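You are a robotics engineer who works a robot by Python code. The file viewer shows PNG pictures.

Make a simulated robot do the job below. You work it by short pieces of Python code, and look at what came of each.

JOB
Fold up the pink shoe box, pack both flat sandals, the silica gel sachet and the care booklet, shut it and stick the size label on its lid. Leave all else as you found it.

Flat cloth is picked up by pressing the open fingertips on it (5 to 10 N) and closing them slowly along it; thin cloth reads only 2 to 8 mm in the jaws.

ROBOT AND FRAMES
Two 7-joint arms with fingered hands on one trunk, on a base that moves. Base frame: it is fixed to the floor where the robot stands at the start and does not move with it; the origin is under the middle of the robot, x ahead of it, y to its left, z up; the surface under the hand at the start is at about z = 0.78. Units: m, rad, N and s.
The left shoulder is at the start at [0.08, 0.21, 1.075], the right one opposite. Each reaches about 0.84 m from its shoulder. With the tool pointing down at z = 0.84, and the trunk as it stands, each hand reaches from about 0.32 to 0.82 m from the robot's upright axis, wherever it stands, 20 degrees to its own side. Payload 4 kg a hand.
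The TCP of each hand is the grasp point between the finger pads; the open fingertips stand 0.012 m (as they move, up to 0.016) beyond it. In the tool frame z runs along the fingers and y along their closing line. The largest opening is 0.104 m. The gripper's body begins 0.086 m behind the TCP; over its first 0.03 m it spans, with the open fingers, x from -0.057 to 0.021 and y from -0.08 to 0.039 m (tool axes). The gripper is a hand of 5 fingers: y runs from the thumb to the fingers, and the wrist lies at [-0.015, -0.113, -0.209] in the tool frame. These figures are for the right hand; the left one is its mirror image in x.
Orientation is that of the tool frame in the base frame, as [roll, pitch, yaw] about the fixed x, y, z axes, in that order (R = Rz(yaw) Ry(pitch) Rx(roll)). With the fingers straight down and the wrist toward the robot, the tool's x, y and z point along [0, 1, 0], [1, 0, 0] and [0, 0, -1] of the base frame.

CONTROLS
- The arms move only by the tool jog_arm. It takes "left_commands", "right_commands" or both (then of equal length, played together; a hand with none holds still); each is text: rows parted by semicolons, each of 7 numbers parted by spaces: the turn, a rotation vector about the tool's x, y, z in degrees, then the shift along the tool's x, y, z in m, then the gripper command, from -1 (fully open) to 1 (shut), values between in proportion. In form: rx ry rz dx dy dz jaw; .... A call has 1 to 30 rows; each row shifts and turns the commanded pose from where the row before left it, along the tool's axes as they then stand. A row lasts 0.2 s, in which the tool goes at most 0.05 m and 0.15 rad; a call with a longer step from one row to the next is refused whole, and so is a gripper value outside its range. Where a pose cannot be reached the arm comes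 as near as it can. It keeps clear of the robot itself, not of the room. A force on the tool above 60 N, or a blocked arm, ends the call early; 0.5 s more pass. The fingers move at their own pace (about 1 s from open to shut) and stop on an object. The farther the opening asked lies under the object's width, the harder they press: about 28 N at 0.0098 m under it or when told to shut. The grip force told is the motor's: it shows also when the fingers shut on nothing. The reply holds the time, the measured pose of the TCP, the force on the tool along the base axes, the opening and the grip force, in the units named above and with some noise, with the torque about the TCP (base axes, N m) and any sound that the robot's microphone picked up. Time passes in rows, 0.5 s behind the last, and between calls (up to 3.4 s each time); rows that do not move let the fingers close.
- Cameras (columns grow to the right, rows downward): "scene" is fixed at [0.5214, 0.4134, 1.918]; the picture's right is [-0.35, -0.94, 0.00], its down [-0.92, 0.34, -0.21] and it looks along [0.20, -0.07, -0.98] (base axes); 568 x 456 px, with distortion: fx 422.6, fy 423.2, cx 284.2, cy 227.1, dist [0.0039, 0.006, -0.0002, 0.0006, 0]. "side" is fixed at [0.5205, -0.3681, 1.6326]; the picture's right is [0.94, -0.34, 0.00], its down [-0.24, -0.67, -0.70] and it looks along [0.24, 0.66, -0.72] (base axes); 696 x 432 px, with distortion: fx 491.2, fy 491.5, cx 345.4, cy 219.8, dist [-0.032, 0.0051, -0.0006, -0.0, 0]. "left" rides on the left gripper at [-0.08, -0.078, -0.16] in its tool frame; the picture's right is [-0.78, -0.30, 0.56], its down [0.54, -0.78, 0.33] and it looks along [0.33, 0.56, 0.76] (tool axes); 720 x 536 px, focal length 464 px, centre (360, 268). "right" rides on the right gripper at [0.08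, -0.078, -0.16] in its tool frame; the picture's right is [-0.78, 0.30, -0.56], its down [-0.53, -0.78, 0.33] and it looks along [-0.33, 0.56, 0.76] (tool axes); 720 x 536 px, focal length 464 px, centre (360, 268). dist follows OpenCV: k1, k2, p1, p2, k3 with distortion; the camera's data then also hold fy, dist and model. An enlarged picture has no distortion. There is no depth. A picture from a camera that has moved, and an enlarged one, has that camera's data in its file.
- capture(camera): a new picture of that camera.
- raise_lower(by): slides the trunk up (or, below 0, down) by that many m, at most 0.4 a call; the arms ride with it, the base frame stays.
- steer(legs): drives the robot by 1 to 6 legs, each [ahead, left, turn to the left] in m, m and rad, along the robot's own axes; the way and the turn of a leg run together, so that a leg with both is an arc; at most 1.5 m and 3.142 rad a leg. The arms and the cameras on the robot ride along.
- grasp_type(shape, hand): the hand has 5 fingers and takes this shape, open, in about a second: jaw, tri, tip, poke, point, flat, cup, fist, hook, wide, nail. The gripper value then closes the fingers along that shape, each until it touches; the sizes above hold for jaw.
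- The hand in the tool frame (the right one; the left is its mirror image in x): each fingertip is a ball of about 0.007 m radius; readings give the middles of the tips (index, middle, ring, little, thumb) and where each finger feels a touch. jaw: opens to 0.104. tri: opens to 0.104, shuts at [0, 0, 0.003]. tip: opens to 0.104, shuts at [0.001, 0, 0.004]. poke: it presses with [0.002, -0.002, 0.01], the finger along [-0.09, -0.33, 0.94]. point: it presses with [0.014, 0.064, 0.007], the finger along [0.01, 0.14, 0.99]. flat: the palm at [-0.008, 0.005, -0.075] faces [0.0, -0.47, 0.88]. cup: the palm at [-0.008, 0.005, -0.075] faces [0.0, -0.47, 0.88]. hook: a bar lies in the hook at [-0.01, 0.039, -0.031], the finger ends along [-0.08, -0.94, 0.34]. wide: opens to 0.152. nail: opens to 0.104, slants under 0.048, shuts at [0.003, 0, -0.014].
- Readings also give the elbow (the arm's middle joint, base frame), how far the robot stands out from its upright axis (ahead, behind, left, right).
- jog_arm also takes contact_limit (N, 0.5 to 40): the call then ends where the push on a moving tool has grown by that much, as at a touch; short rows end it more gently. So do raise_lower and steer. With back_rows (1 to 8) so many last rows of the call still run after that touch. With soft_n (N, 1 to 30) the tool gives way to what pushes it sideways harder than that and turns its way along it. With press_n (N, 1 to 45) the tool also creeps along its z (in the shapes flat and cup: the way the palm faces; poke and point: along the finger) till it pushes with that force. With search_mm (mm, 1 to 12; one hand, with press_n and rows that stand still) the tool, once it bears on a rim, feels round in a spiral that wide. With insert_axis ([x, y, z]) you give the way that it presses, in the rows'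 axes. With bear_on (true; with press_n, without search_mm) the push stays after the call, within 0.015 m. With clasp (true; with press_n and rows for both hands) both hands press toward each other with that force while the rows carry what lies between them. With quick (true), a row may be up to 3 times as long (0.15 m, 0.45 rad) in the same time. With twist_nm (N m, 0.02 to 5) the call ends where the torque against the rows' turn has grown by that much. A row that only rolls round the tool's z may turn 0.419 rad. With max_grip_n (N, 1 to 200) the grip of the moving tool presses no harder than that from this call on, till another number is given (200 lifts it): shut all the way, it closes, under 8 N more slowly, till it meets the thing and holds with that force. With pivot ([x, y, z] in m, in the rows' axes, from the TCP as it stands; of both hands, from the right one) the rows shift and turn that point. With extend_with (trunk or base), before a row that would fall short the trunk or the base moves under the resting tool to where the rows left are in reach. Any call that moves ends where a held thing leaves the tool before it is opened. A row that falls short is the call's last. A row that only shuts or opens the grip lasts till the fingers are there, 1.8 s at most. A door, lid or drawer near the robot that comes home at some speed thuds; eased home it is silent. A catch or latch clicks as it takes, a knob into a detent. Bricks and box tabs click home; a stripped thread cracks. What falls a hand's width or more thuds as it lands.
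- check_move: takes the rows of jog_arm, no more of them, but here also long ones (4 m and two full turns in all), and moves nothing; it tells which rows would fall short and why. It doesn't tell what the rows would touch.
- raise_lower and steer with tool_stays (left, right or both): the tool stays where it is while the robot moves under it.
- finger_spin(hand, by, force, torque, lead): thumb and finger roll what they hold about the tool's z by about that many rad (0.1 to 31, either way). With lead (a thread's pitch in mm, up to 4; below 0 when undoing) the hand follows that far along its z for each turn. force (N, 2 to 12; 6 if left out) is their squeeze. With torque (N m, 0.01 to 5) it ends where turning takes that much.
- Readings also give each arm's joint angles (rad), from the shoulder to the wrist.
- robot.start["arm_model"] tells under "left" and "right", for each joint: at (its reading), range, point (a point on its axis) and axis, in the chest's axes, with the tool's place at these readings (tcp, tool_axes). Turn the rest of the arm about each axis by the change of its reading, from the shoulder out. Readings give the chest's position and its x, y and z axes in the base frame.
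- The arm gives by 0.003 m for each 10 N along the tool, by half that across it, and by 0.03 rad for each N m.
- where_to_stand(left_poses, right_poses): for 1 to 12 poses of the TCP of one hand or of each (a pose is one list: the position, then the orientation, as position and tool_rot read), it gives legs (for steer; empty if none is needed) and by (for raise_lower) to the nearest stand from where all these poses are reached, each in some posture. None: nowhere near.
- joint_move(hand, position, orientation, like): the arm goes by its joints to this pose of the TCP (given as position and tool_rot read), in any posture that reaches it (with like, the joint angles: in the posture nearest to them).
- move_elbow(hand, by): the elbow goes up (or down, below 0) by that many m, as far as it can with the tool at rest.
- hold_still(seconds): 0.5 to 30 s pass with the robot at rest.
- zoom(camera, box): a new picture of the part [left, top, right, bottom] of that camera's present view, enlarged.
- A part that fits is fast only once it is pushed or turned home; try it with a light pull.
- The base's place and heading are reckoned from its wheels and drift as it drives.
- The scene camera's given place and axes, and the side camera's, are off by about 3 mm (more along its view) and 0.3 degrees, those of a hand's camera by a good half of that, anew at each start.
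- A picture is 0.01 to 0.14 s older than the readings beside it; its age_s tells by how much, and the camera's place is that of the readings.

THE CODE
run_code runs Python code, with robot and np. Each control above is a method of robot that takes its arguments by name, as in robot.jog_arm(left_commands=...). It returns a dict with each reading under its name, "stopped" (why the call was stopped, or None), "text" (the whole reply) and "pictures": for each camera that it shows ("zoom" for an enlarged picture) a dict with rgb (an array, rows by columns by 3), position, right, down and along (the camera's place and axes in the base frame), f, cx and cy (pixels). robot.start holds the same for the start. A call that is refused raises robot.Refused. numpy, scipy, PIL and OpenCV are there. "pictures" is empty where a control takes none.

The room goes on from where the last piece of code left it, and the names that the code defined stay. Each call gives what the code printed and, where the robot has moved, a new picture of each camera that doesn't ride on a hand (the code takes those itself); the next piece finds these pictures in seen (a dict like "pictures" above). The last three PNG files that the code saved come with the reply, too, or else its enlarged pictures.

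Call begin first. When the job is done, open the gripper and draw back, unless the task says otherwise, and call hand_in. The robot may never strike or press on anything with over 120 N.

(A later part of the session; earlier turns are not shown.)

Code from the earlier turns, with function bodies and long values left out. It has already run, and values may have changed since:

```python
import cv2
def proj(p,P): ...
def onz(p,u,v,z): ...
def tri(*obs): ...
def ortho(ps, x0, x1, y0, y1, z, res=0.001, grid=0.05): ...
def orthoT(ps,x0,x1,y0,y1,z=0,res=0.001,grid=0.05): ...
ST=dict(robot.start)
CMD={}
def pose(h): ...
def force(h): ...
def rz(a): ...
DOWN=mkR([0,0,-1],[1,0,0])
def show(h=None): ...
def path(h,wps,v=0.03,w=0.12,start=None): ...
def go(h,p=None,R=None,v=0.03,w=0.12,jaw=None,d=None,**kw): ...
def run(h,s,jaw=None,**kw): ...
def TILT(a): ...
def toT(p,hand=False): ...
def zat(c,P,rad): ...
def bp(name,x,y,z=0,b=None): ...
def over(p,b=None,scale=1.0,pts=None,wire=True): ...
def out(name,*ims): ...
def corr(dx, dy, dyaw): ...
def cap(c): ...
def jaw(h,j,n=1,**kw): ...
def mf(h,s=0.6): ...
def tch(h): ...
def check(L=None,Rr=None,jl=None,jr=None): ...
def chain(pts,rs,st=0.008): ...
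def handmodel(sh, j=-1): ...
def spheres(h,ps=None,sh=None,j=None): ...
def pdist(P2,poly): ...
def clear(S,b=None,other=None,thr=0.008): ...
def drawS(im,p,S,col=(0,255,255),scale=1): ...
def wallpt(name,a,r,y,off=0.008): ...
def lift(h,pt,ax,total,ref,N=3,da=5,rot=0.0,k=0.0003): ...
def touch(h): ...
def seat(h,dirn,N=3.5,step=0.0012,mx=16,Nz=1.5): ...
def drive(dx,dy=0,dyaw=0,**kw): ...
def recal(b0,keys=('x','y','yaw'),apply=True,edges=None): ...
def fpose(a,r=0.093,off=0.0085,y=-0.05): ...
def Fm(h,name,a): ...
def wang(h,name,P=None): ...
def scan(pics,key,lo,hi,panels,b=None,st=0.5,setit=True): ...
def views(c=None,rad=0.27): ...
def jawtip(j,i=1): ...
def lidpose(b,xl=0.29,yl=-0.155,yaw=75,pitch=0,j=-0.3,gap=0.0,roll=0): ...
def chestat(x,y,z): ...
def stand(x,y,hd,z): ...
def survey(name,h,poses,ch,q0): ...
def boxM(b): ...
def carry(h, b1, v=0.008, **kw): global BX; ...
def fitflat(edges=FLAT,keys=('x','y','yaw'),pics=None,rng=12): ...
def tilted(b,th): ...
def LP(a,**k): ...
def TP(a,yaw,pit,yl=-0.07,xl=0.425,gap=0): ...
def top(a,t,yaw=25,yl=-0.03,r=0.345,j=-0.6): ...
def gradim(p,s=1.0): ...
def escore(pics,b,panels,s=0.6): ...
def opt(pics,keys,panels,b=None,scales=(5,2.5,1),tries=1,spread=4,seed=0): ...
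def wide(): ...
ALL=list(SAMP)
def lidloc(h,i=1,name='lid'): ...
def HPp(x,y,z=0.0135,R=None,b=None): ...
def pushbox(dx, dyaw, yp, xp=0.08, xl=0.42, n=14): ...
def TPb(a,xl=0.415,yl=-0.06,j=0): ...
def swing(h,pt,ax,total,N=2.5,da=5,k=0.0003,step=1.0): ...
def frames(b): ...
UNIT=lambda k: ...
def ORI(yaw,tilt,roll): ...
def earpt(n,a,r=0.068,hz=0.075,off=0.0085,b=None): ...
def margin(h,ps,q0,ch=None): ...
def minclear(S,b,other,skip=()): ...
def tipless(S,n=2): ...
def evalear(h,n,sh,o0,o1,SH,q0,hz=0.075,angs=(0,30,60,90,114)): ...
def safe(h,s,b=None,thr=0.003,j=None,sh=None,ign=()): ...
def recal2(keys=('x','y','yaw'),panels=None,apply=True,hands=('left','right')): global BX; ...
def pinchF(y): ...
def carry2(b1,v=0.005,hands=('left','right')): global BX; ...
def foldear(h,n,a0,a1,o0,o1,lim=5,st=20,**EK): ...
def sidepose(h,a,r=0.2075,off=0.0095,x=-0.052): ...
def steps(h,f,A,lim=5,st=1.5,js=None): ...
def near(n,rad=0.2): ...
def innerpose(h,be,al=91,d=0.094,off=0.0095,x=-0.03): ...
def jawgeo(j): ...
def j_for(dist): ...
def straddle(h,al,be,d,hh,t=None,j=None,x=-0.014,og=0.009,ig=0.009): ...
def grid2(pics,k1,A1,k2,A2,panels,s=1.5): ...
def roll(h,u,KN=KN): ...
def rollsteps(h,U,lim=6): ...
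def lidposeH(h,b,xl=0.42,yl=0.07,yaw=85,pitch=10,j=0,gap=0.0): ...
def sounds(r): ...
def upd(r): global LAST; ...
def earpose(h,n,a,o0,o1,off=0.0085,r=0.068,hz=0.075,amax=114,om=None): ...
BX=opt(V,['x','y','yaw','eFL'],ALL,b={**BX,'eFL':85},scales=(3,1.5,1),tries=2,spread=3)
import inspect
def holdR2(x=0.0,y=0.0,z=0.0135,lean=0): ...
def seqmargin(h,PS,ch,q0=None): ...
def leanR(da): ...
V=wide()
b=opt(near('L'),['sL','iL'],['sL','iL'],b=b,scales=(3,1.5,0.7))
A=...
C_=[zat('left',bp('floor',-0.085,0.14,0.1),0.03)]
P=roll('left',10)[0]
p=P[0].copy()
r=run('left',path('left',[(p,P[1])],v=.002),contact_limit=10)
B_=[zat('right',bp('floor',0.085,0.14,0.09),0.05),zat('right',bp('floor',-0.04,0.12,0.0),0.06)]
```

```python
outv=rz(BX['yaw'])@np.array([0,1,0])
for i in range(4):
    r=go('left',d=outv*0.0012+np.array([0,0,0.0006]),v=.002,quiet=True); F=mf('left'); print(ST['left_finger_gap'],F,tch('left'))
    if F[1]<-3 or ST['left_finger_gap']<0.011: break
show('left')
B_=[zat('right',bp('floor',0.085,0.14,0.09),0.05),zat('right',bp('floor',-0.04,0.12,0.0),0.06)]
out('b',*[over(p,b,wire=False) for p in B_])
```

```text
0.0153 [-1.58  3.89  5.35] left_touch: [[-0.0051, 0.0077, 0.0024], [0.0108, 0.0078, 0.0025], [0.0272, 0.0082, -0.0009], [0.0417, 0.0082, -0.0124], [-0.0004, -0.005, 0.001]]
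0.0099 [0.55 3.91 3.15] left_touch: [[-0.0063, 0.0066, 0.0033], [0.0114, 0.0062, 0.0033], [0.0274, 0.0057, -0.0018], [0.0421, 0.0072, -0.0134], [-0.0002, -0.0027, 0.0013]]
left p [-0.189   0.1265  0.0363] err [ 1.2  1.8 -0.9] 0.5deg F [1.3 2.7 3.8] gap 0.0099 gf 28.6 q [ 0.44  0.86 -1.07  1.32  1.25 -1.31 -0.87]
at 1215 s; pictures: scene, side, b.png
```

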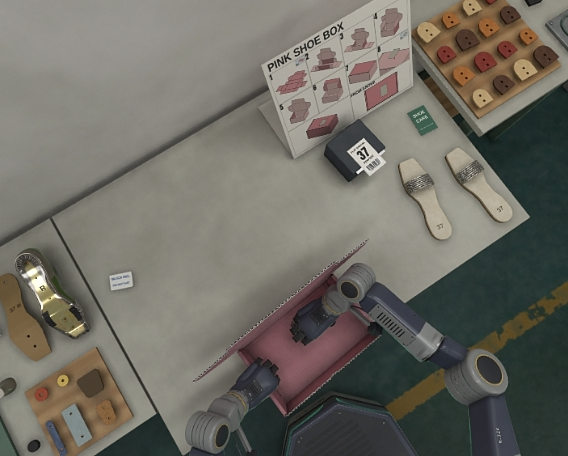

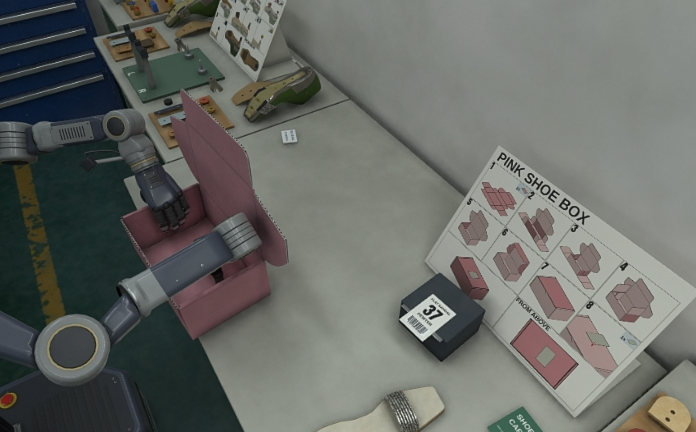

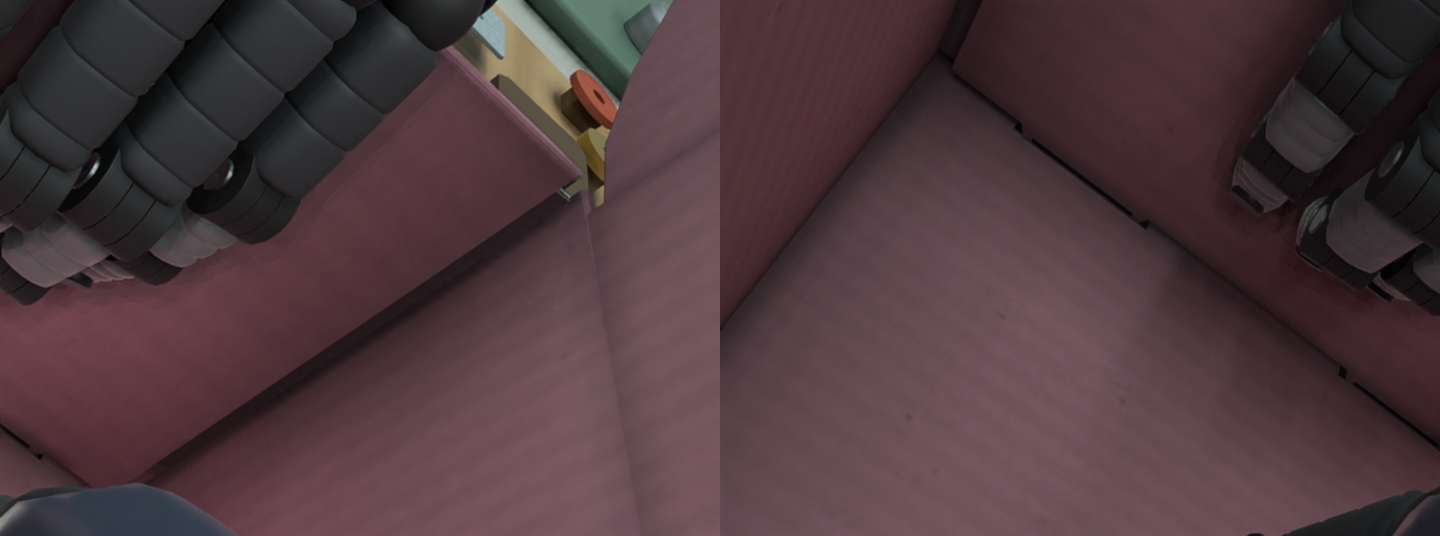

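```python
go('left',d=outv*0.0012,v=.002,quiet=True)
jaw('left',1,2,max_grip_n=16)
for i in range(14):
    r=go('left',d=[0,0,-0.001],v=.002,quiet=True); t=r['text']; r2=upd(robot.hold_still(seconds=0.5)); F=force('left'); print(np.round(pose('left')[0][2],4),ST['left_finger_gap'],np.round(F,1))
    if 'click' in t or 'click' in r2['text'] or F[2]>36: break
B_=[zat('right',bp('floor',0.085,0.14,0.09),0.05),zat('right',bp('floor',-0.04,0.12,0.0),0.06)]
out('b',*[over(p,b,wire=False) for p in B_])
```

```text
0.0364 0.0105 [1.  3.5 5.7]
0.0363 0.0099 [-1.   2.1  6.8]
0.0367 0.0098 [-1.9  2.8  8.3]
0.0365 0.0092 [0.4 2.2 8.5]
  SOUND ['heard: click, click']
  >> heard: click, click
0.0349 0.0092 [ 0.2  1.  10.9]
at 1222 s; pictures: scene, side, b.png
```

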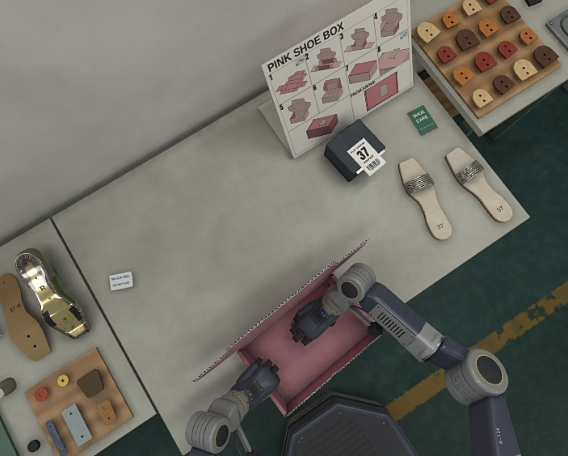

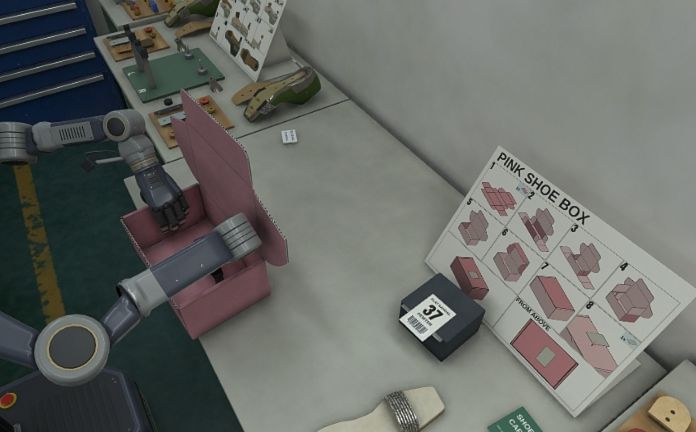

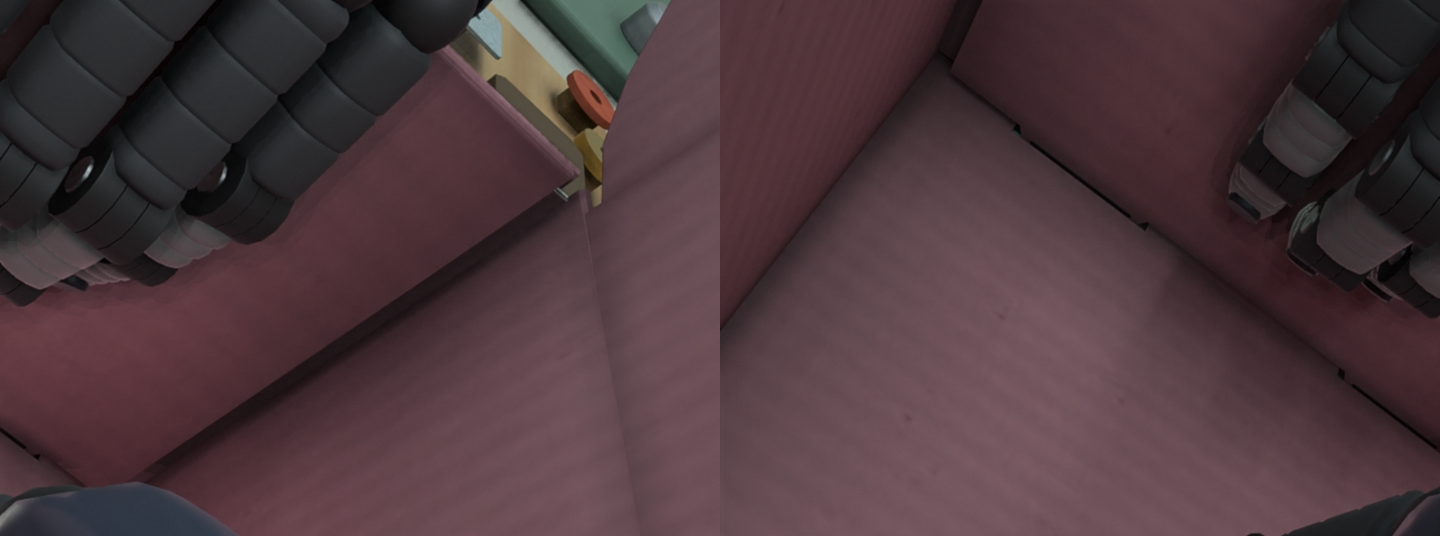

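```python
BX.update(sL=90,iL=180,eFL=90,eBL=90)
go('left',d=[0,0,0.003],v=.002,quiet=True)
jaw('left',0.2,4)
go('left',d=[0,0,0.11],v=.015); go('left',d=[-0.05,0.08,0.04],v=.02)
p,R=CMD['right']; Hup=holdR2(-0.02,-0.04,0.16)
s=path('right',[(p+np.array([-0.002,0,0.01]),R),holdR2(-0.005,-0.04,0.08),Hup,(np.array([-0.27,-0.12,0.19]),rz(45)@DOWN)],v=.02)
print(safe('right',s[2:])); run('right',s)
V=wide(); b=opt(V,['x','y','yaw','B','lid','F'],ALL,scales=(2,1,0.6)); out('a',*[over(p,b) for p in V])
out('b',over(cap('left'),b),over(cap('right'),b))
```

```text
left p [-0.1915  0.1247  0.1421] err [-1.1 -1.2 -3.1] 0.3deg F [ 0.9 -0.1  0.6] gap 0.0396 gf 0.1 q [ 0.4   1.04 -0.97  1.42  1.35 -1.48 -0.69]
left p [-0.2417  0.2055  0.1817] err [-1.4 -0.4 -3.5] 0.3deg F [ 0.4 -0.9  0.3] gap 0.0396 gf 0.1 q [ 0.66  1.02 -0.92  1.67  1.45 -1.67 -0.66]
True
right p [-0.2695 -0.1194  0.1908] err [0.5 0.6 0.8] 0.3deg F [ 0.1 -0.3 -0.6] gap 0.068 gf 0.1 q [ 1.24  1.15 -1.16  1.99  1.43 -1.46 -0.18]
opt {'x': -0.1605, 'y': -0.0174, 'yaw': 5.5, 'B': 91.0, 'lid': -2.7, 'F': 84.3} [np.float64(6.8)]
at 1234 s; pictures: scene, side, a.png, b.png
```

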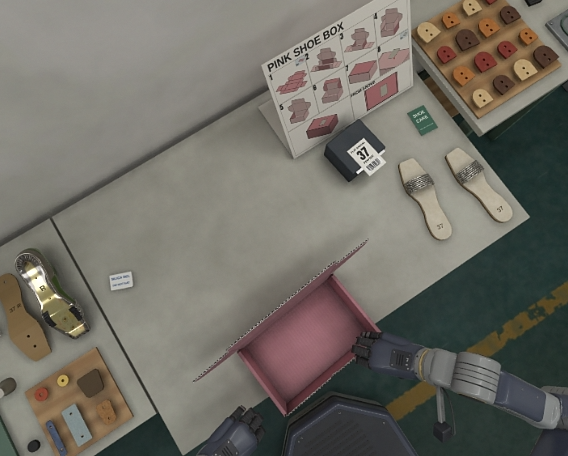

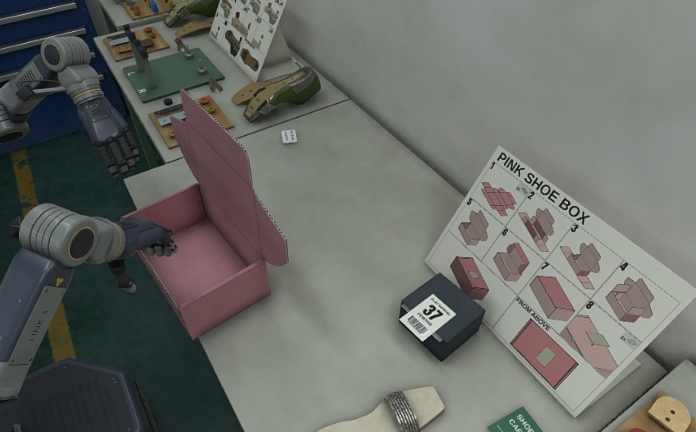

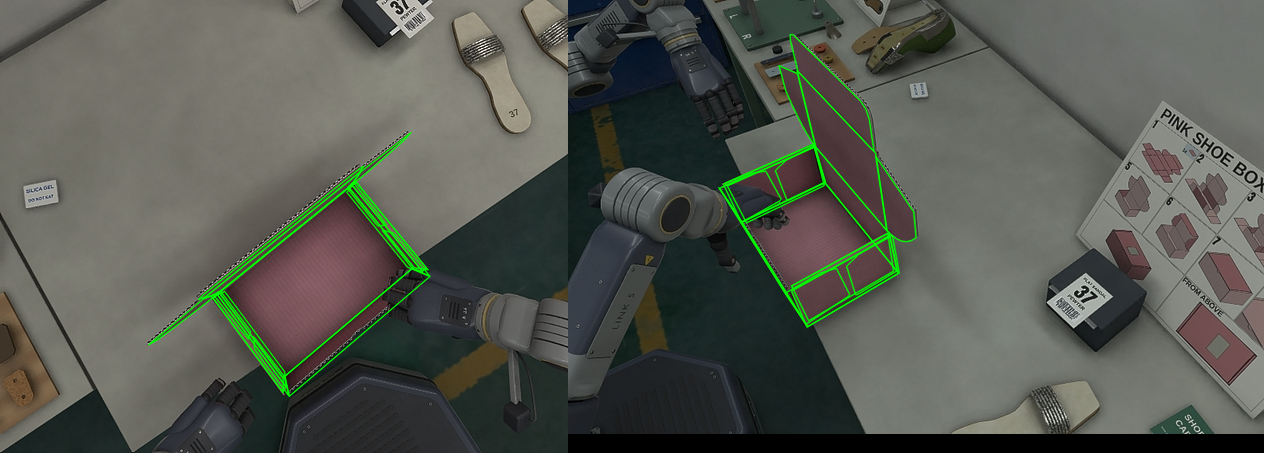

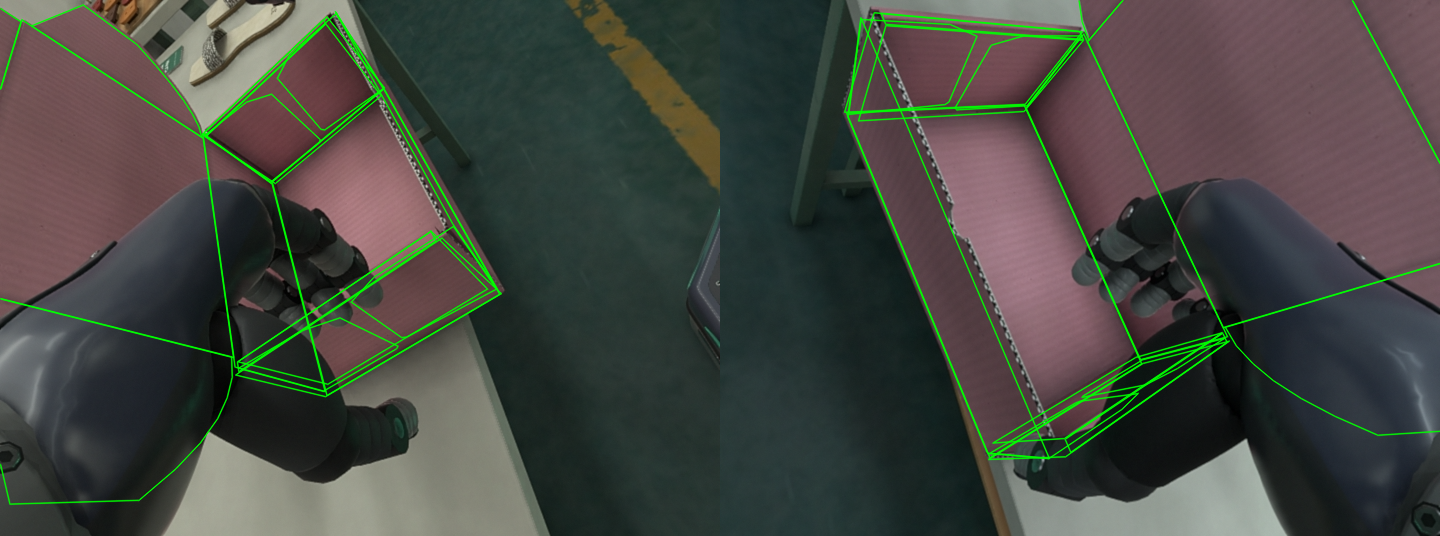

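```python
BX.update(x=b['x'],y=b['y'],yaw=b['yaw'],F=90,B=90,lid=-1.7)
jaw('right',0,2)
P=pinchF(0.024); P=(P[0]+np.array([0,0,-0.008]),TILT(0))
s=path('right',[(P[0]+np.array([0,-0.02,0.08]),P[1]),(P[0]+np.array([0,0,0.05]),P[1]),P],v=.02)
sl=path('left',[(CMD['left'][0]+np.array([-0.02,0.14,0.02]),rz(-45)@DOWN)],v=.025); run('left',sl)
assert safe('right',s); run('right',s)
go('right',d=[0.022,0,0],v=.008); go('right',d=[0.035,0,0],v=.005); print(mf('right'),tch('right'))
V=wide(); b=opt(V,['x','y','yaw'],ALL,b={**BX,'x':-0.128,'yaw':3},scales=(4,3,1.5,0.8)); out('a',*[over(p,b) for p in V])
```

```text
left p [-0.2583  0.3456  0.2038] err [ 2.1 -0.2 -1.4] 0.4deg F [ 0.6 -0.5  0.9] gap 0.0396 gf 0.1 q [ 1.06  0.95 -0.83  1.93  1.27 -1.76 -0.26]
right p [-0.2534 -0.0015  0.0823] err [-1.   0.7 -1.2] 0.4deg F [-0.3 -0.  -0.3] gap 0.0525 gf 0.1 q [ 0.77  1.03 -1.62  2.06  0.45 -1.56  1.19]
right p [-0.2304 -0.0025  0.0834] err [ 0.  -0.3 -0.1] 0.4deg F [0.1 0.4 0.4] gap 0.0531 gf 0.0 q [ 0.74  1.04 -1.58  1.99  0.48 -1.52  1.14]
right p [-0.1946 -0.0008  0.0835] err [0.9 1.4 0. ] 0.4deg F [-0.6 -0.6  0.1] gap 0.0526 gf 0.0 q [ 0.69  1.08 -1.52  1.86  0.52 -1.46  1.1 ]
[-0.21  0.5  -0.06] right_touch: [-, -, -, -, [0.0001, -0.0255, 0.0022]]
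opt {'x': -0.1238, 'y': -0.0169, 'yaw': 3.8} [np.float64(6.61)]
at 1243 s; pictures: scene, side, a.png
```

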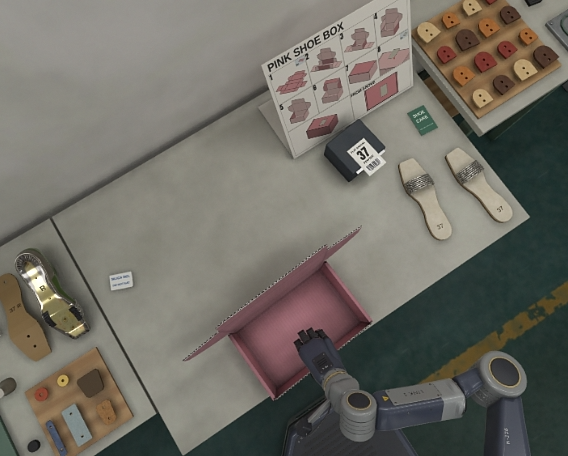

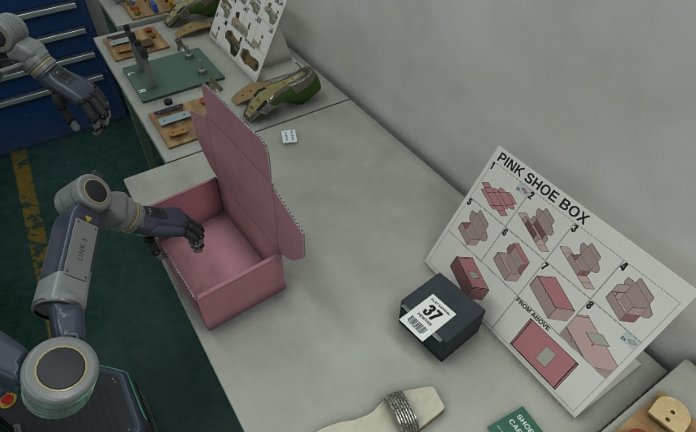

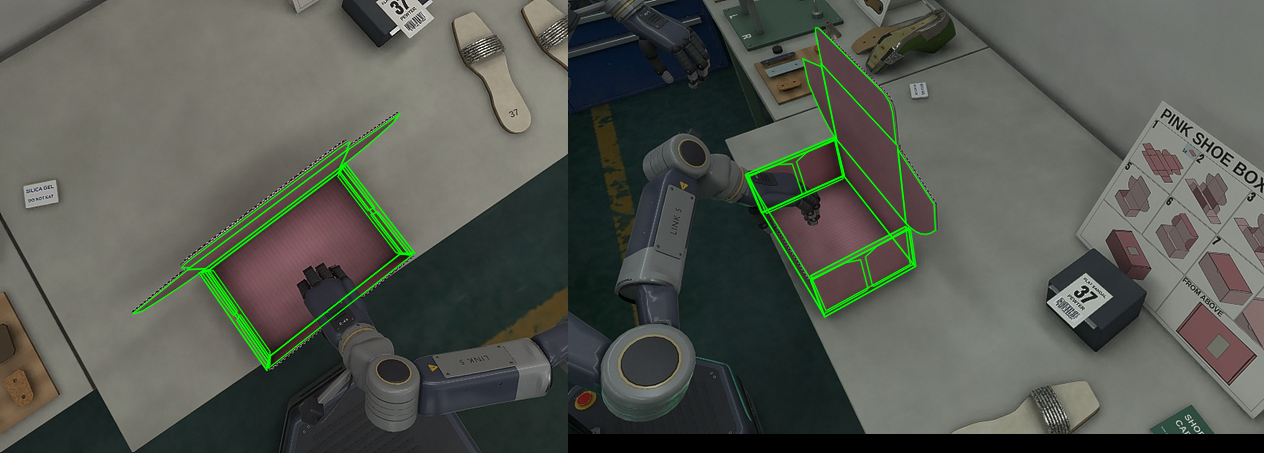

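```python
go('right',d=[-0.008,0,0],v=.008); go('right',d=[-0.002,0.035,0],v=.015); go('right',d=[0.026,0,0],v=.005)
go('right',d=[-0.02,0,0],v=.01); go('right',d=[0,0,0.09],v=.025)
V=wide(); b=opt(V,['x','y','yaw'],ALL,b={**BX,'x':-0.108,'yaw':0},scales=(4,3,1.5,0.8)); BX.update(x=b['x'],y=b['y'],yaw=b['yaw'])
c=np.array([0.0,-0.57,0.01])
A=[zat('scene',c,0.2),zat('side',c+np.array([0.05,0.05,0]),0.17)]
out('a',*[over(p,BX,wire=False,scale=1.5) for p in A])
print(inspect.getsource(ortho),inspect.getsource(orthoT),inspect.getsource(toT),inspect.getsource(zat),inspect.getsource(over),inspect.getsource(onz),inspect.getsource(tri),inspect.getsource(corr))
```

```text
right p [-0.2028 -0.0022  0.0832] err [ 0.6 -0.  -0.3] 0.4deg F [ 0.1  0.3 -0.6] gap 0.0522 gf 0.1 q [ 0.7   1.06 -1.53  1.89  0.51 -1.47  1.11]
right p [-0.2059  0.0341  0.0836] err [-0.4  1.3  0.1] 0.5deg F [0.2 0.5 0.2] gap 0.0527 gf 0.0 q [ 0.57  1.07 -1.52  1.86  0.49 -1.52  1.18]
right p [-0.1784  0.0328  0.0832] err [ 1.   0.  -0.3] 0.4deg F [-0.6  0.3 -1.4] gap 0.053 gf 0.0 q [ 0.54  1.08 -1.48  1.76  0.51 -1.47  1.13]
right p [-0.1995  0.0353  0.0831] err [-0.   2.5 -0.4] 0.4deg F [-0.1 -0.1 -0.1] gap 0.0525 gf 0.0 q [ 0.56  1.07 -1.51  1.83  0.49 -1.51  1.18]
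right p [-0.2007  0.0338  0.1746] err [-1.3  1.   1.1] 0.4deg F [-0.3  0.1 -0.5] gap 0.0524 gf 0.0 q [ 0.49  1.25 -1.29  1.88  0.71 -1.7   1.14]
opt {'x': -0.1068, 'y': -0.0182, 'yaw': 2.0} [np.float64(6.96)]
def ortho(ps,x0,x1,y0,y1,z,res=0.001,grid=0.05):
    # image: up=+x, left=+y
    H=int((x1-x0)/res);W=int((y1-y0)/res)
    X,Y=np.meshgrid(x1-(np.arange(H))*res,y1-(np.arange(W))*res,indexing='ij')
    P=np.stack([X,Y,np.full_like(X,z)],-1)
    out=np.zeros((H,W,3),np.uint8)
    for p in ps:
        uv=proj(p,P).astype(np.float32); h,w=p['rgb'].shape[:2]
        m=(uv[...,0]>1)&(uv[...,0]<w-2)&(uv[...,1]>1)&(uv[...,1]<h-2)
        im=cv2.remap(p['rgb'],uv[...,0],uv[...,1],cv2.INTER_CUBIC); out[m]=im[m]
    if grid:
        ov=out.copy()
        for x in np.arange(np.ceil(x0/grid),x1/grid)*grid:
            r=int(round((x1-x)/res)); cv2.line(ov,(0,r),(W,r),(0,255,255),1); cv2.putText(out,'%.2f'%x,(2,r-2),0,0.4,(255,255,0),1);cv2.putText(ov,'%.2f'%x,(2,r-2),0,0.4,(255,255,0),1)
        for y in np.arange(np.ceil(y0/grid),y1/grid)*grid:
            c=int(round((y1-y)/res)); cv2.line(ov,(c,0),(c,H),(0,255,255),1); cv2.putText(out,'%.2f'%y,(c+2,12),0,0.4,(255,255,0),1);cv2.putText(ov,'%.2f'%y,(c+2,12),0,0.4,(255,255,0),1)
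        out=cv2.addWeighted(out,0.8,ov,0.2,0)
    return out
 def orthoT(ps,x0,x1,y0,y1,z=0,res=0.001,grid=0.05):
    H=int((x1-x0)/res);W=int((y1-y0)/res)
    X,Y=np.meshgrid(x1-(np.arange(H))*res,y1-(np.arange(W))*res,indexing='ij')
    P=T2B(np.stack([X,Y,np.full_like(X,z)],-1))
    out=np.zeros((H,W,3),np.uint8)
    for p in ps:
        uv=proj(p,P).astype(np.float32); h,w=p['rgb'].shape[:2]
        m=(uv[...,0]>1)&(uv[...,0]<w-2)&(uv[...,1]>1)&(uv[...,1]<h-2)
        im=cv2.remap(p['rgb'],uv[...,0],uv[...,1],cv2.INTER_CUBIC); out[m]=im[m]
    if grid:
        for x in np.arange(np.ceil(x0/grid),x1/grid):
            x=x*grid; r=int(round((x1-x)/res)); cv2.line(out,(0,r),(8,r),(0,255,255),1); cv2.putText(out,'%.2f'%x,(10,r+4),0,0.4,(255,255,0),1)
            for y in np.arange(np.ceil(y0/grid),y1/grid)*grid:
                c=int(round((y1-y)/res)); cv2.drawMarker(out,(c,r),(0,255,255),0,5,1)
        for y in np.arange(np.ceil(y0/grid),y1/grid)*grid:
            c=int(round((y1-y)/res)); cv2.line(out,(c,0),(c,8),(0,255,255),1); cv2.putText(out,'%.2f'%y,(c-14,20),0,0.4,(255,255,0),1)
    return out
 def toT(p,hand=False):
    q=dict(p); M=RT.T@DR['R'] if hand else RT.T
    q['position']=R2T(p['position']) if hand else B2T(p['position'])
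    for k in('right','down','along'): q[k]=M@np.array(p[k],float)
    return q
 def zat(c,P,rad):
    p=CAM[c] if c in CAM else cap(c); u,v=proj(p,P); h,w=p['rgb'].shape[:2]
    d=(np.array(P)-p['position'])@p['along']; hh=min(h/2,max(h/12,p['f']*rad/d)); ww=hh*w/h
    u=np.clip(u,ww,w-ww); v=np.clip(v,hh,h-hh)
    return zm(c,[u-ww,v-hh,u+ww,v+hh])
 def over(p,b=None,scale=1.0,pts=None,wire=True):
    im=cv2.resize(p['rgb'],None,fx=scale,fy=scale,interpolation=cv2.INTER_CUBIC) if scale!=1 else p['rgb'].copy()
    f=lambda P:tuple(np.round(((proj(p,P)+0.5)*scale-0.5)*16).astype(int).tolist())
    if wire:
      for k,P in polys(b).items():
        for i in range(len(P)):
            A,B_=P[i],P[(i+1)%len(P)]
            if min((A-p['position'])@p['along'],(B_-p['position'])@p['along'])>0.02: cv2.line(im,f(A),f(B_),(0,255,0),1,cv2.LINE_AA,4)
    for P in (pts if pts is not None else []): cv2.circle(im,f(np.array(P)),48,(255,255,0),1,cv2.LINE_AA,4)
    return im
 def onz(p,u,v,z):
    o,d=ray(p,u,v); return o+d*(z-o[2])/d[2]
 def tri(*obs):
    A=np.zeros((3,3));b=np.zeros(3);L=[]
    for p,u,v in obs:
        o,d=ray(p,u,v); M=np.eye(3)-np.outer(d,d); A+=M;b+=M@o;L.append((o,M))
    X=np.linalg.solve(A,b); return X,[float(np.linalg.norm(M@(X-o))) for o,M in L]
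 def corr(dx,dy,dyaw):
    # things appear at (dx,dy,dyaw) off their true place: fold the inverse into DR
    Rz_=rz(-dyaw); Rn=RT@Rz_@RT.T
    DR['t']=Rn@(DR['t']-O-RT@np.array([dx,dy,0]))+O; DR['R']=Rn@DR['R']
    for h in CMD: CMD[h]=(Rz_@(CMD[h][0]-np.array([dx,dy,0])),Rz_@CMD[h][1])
at 1248 s; pictures: scene, side, a.png
```

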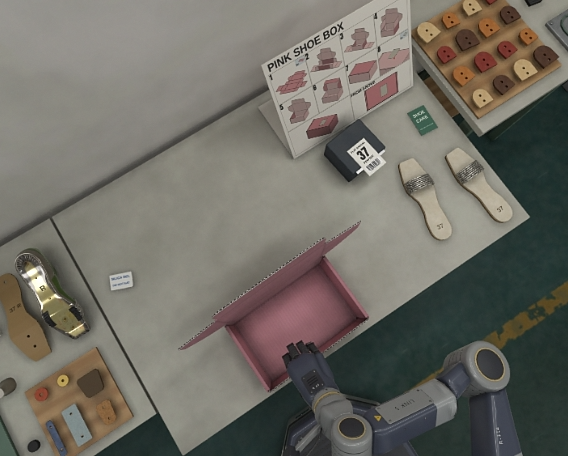

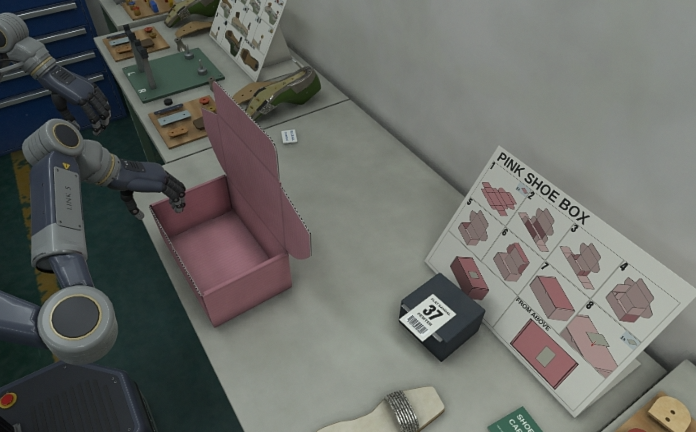

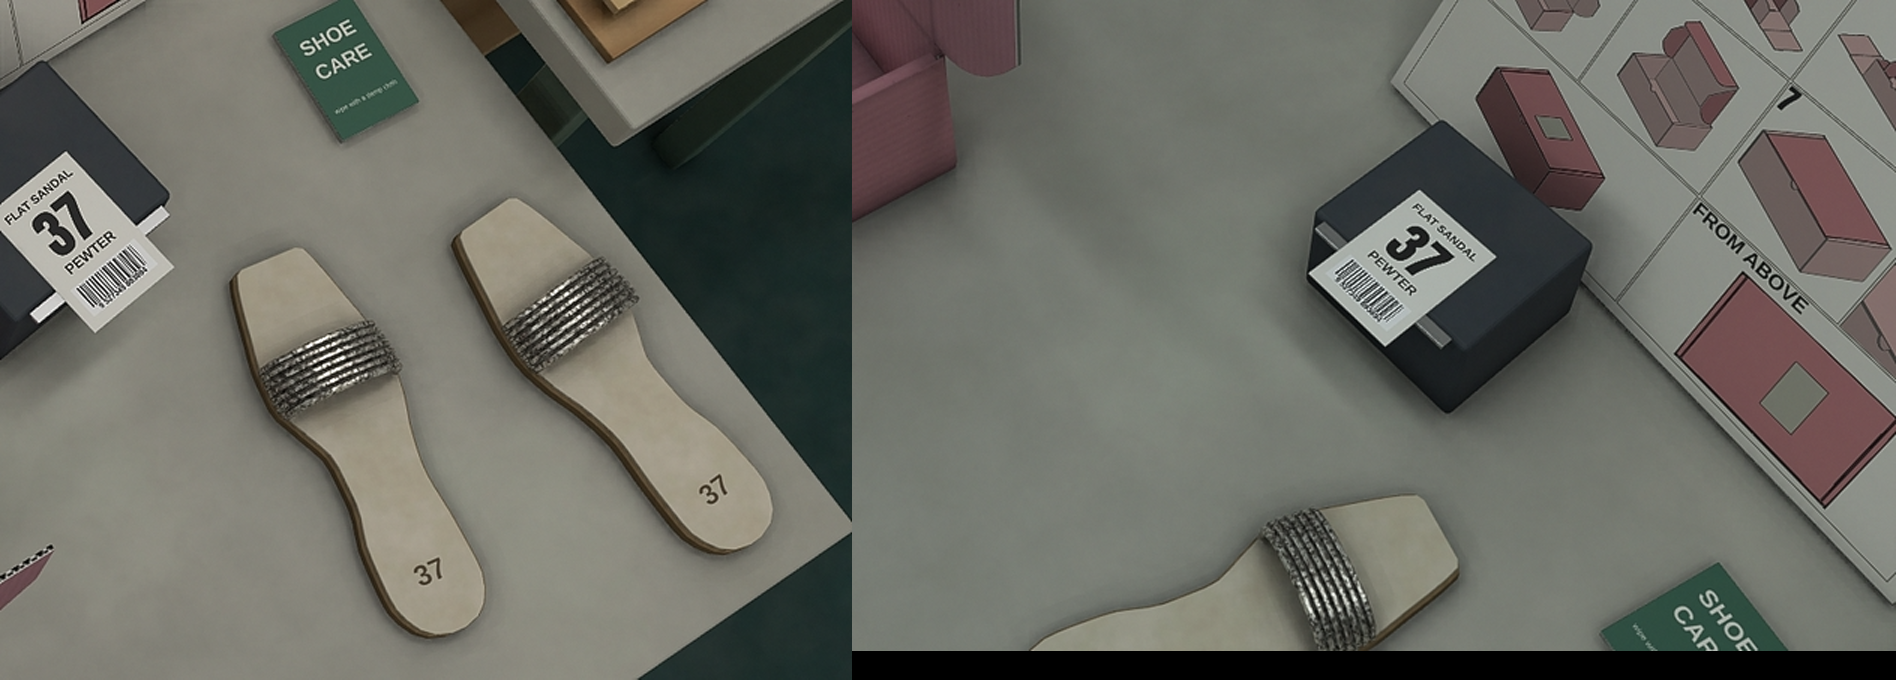

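```python
def orthoP(p,x0,x1,y0,y1,z=0,res=0.0005,grid=0.02):
    H=int((x1-x0)/res);W=int((y1-y0)/res)
    X,Y=np.meshgrid(x1-(np.arange(H))*res,y1-(np.arange(W))*res,indexing='ij')
    uv=proj(p,np.stack([X,Y,np.full_like(X,z)],-1)).astype(np.float32)
    o=cv2.remap(p['rgb'],uv[...,0],uv[...,1],cv2.INTER_CUBIC)
    if grid:
        for x in np.arange(np.ceil(x0/grid),x1/grid)*grid:
            r=int(round((x1-x)/res)); cv2.putText(o,'%.2f'%x,(2,r+4),0,0.4,(255,255,0),1)
            for y in np.arange(np.ceil(y0/grid),y1/grid)*grid: cv2.drawMarker(o,(int(round((y1-y)/res)),r),(0,255,255),0,5,1)
        for y in np.arange(np.ceil(y0/grid),y1/grid)*grid: cv2.putText(o,'%.2f'%y,(int(round((y1-y)/res))-18,12),0,0.35,(255,255,0),1)
    return o
SA=A[0]
go('right',np.array([-0.27,-0.08,0.22]),DOWN,v=.03)
go('left',np.array([-0.30,0.33,0.22]),rz(-20)@DOWN,v=.03)
drive(0.02,-0.45,0)
out('a',orthoP(SA,-0.2,0.22,-0.72,-0.42,z=0.012))
out('b',over(cap('right'),BX),over(cap('left'),BX))
```

```text
right p [-0.2719 -0.0787  0.2212] err [-1.9  1.3  1.2] 0.3deg F [-0.6 -0.1 -0.1] gap 0.0527 gf 0.0 q [ 0.94  1.3  -1.15  2.21  0.98 -1.77  0.99]
left p [-0.2997  0.3287  0.2185] err [ 0.3 -1.3 -1.5] 0.5deg F [-0.  -0.5  0. ] gap 0.0396 gf 0.1 q [ 1.17  1.06 -0.97  2.24  1.16 -1.74  0.39]
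base [-0.6758 -0.3332 -0.0109] None
at 1254 s; pictures: scene, side, a.png, b.png
```

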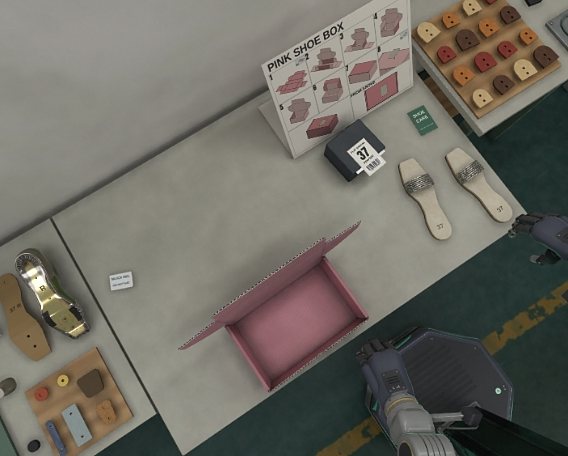

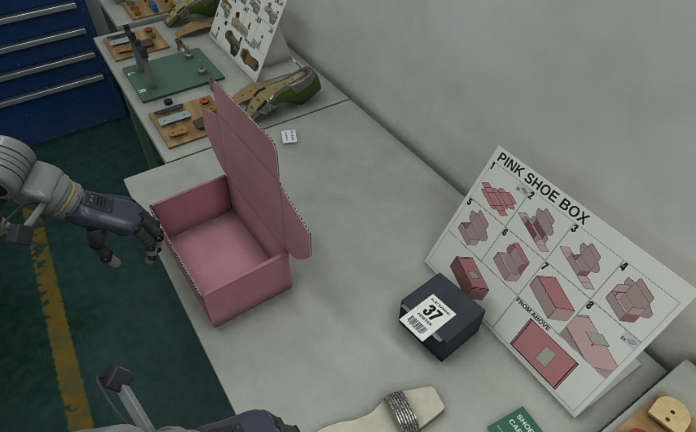

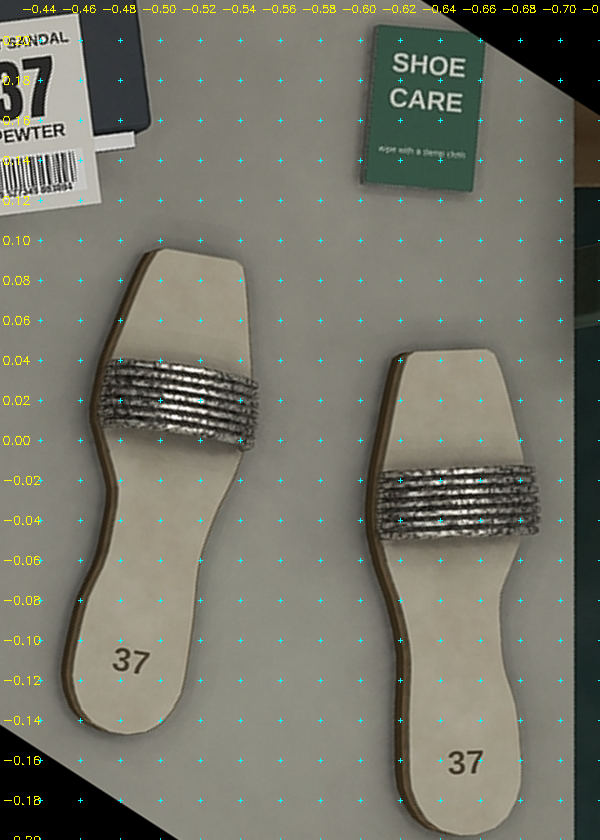

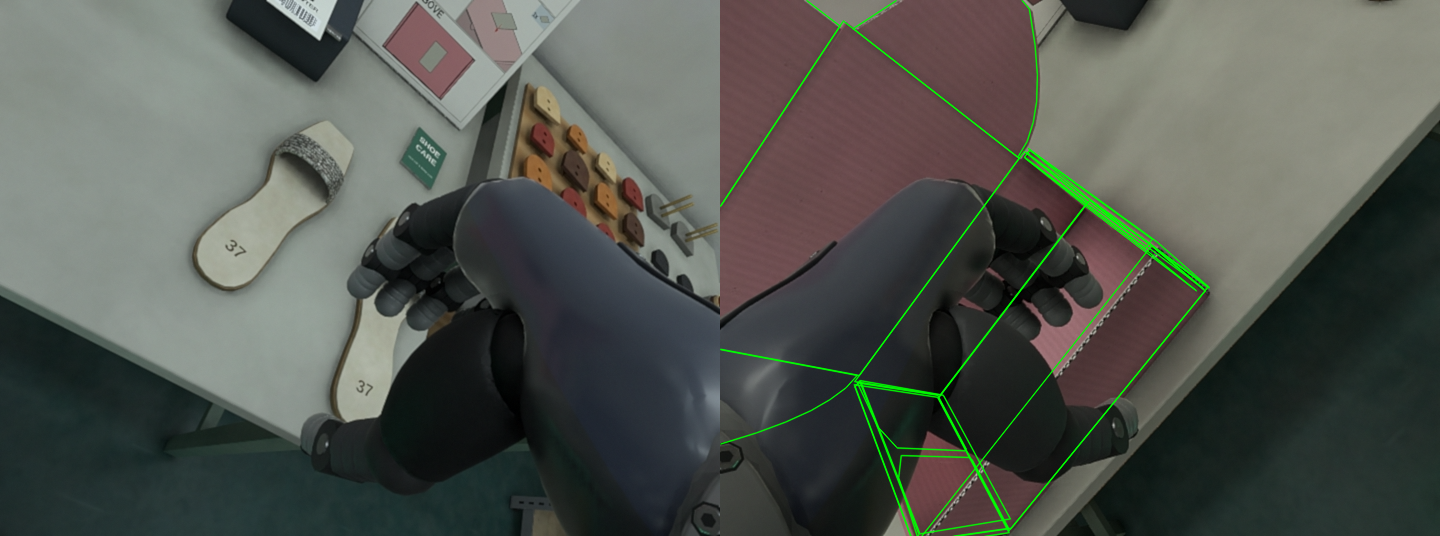

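```python
recal2(hands=('left',))
go('right',np.array([-0.17,-0.60,0.12]),DOWN,v=.03)
c=np.array([-0.02,-0.50,0.02])
R1=zat('right',c,0.12); S1=zat('scene',c,0.13); D1=zat('side',np.array([0.02,-0.5,0.02]),0.07)
out('a',orthoP(R1,-0.17,0.12,-0.57,-0.42,z=0.012),orthoP(S1,-0.17,0.12,-0.57,-0.42,z=0.012),orthoP(D1,-0.17,0.12,-0.57,-0.42,z=0.012),orthoP(R1,-0.17,0.12,-0.57,-0.42,z=0.045),orthoP(S1,-0.17,0.12,-0.57,-0.42,z=0.045),orthoP(D1,-0.17,0.12,-0.57,-0.42,z=0.045))
out('b',R1['rgb'],D1['rgb'])
```

```text
opt {'x': -0.1067, 'y': -0.0181, 'yaw': 2.0} [np.float64(7.12)]
opt {'x': -0.113, 'y': -0.0206, 'yaw': 3.0} [np.float64(1.68)]
corr [-0.0067 -0.0005  0.    ] 1.0927101655742164
right p [-0.1693 -0.5997  0.1196] err [ 0.7  0.3 -0.4] 0.4deg F [-0.9 -0.2  0. ] gap 0.0527 gf 0.0 q [ 1.14  1.08 -1.37  1.85  0.79 -1.32  0.56]
at 1256 s; pictures: scene, side, a.png, b.png
```

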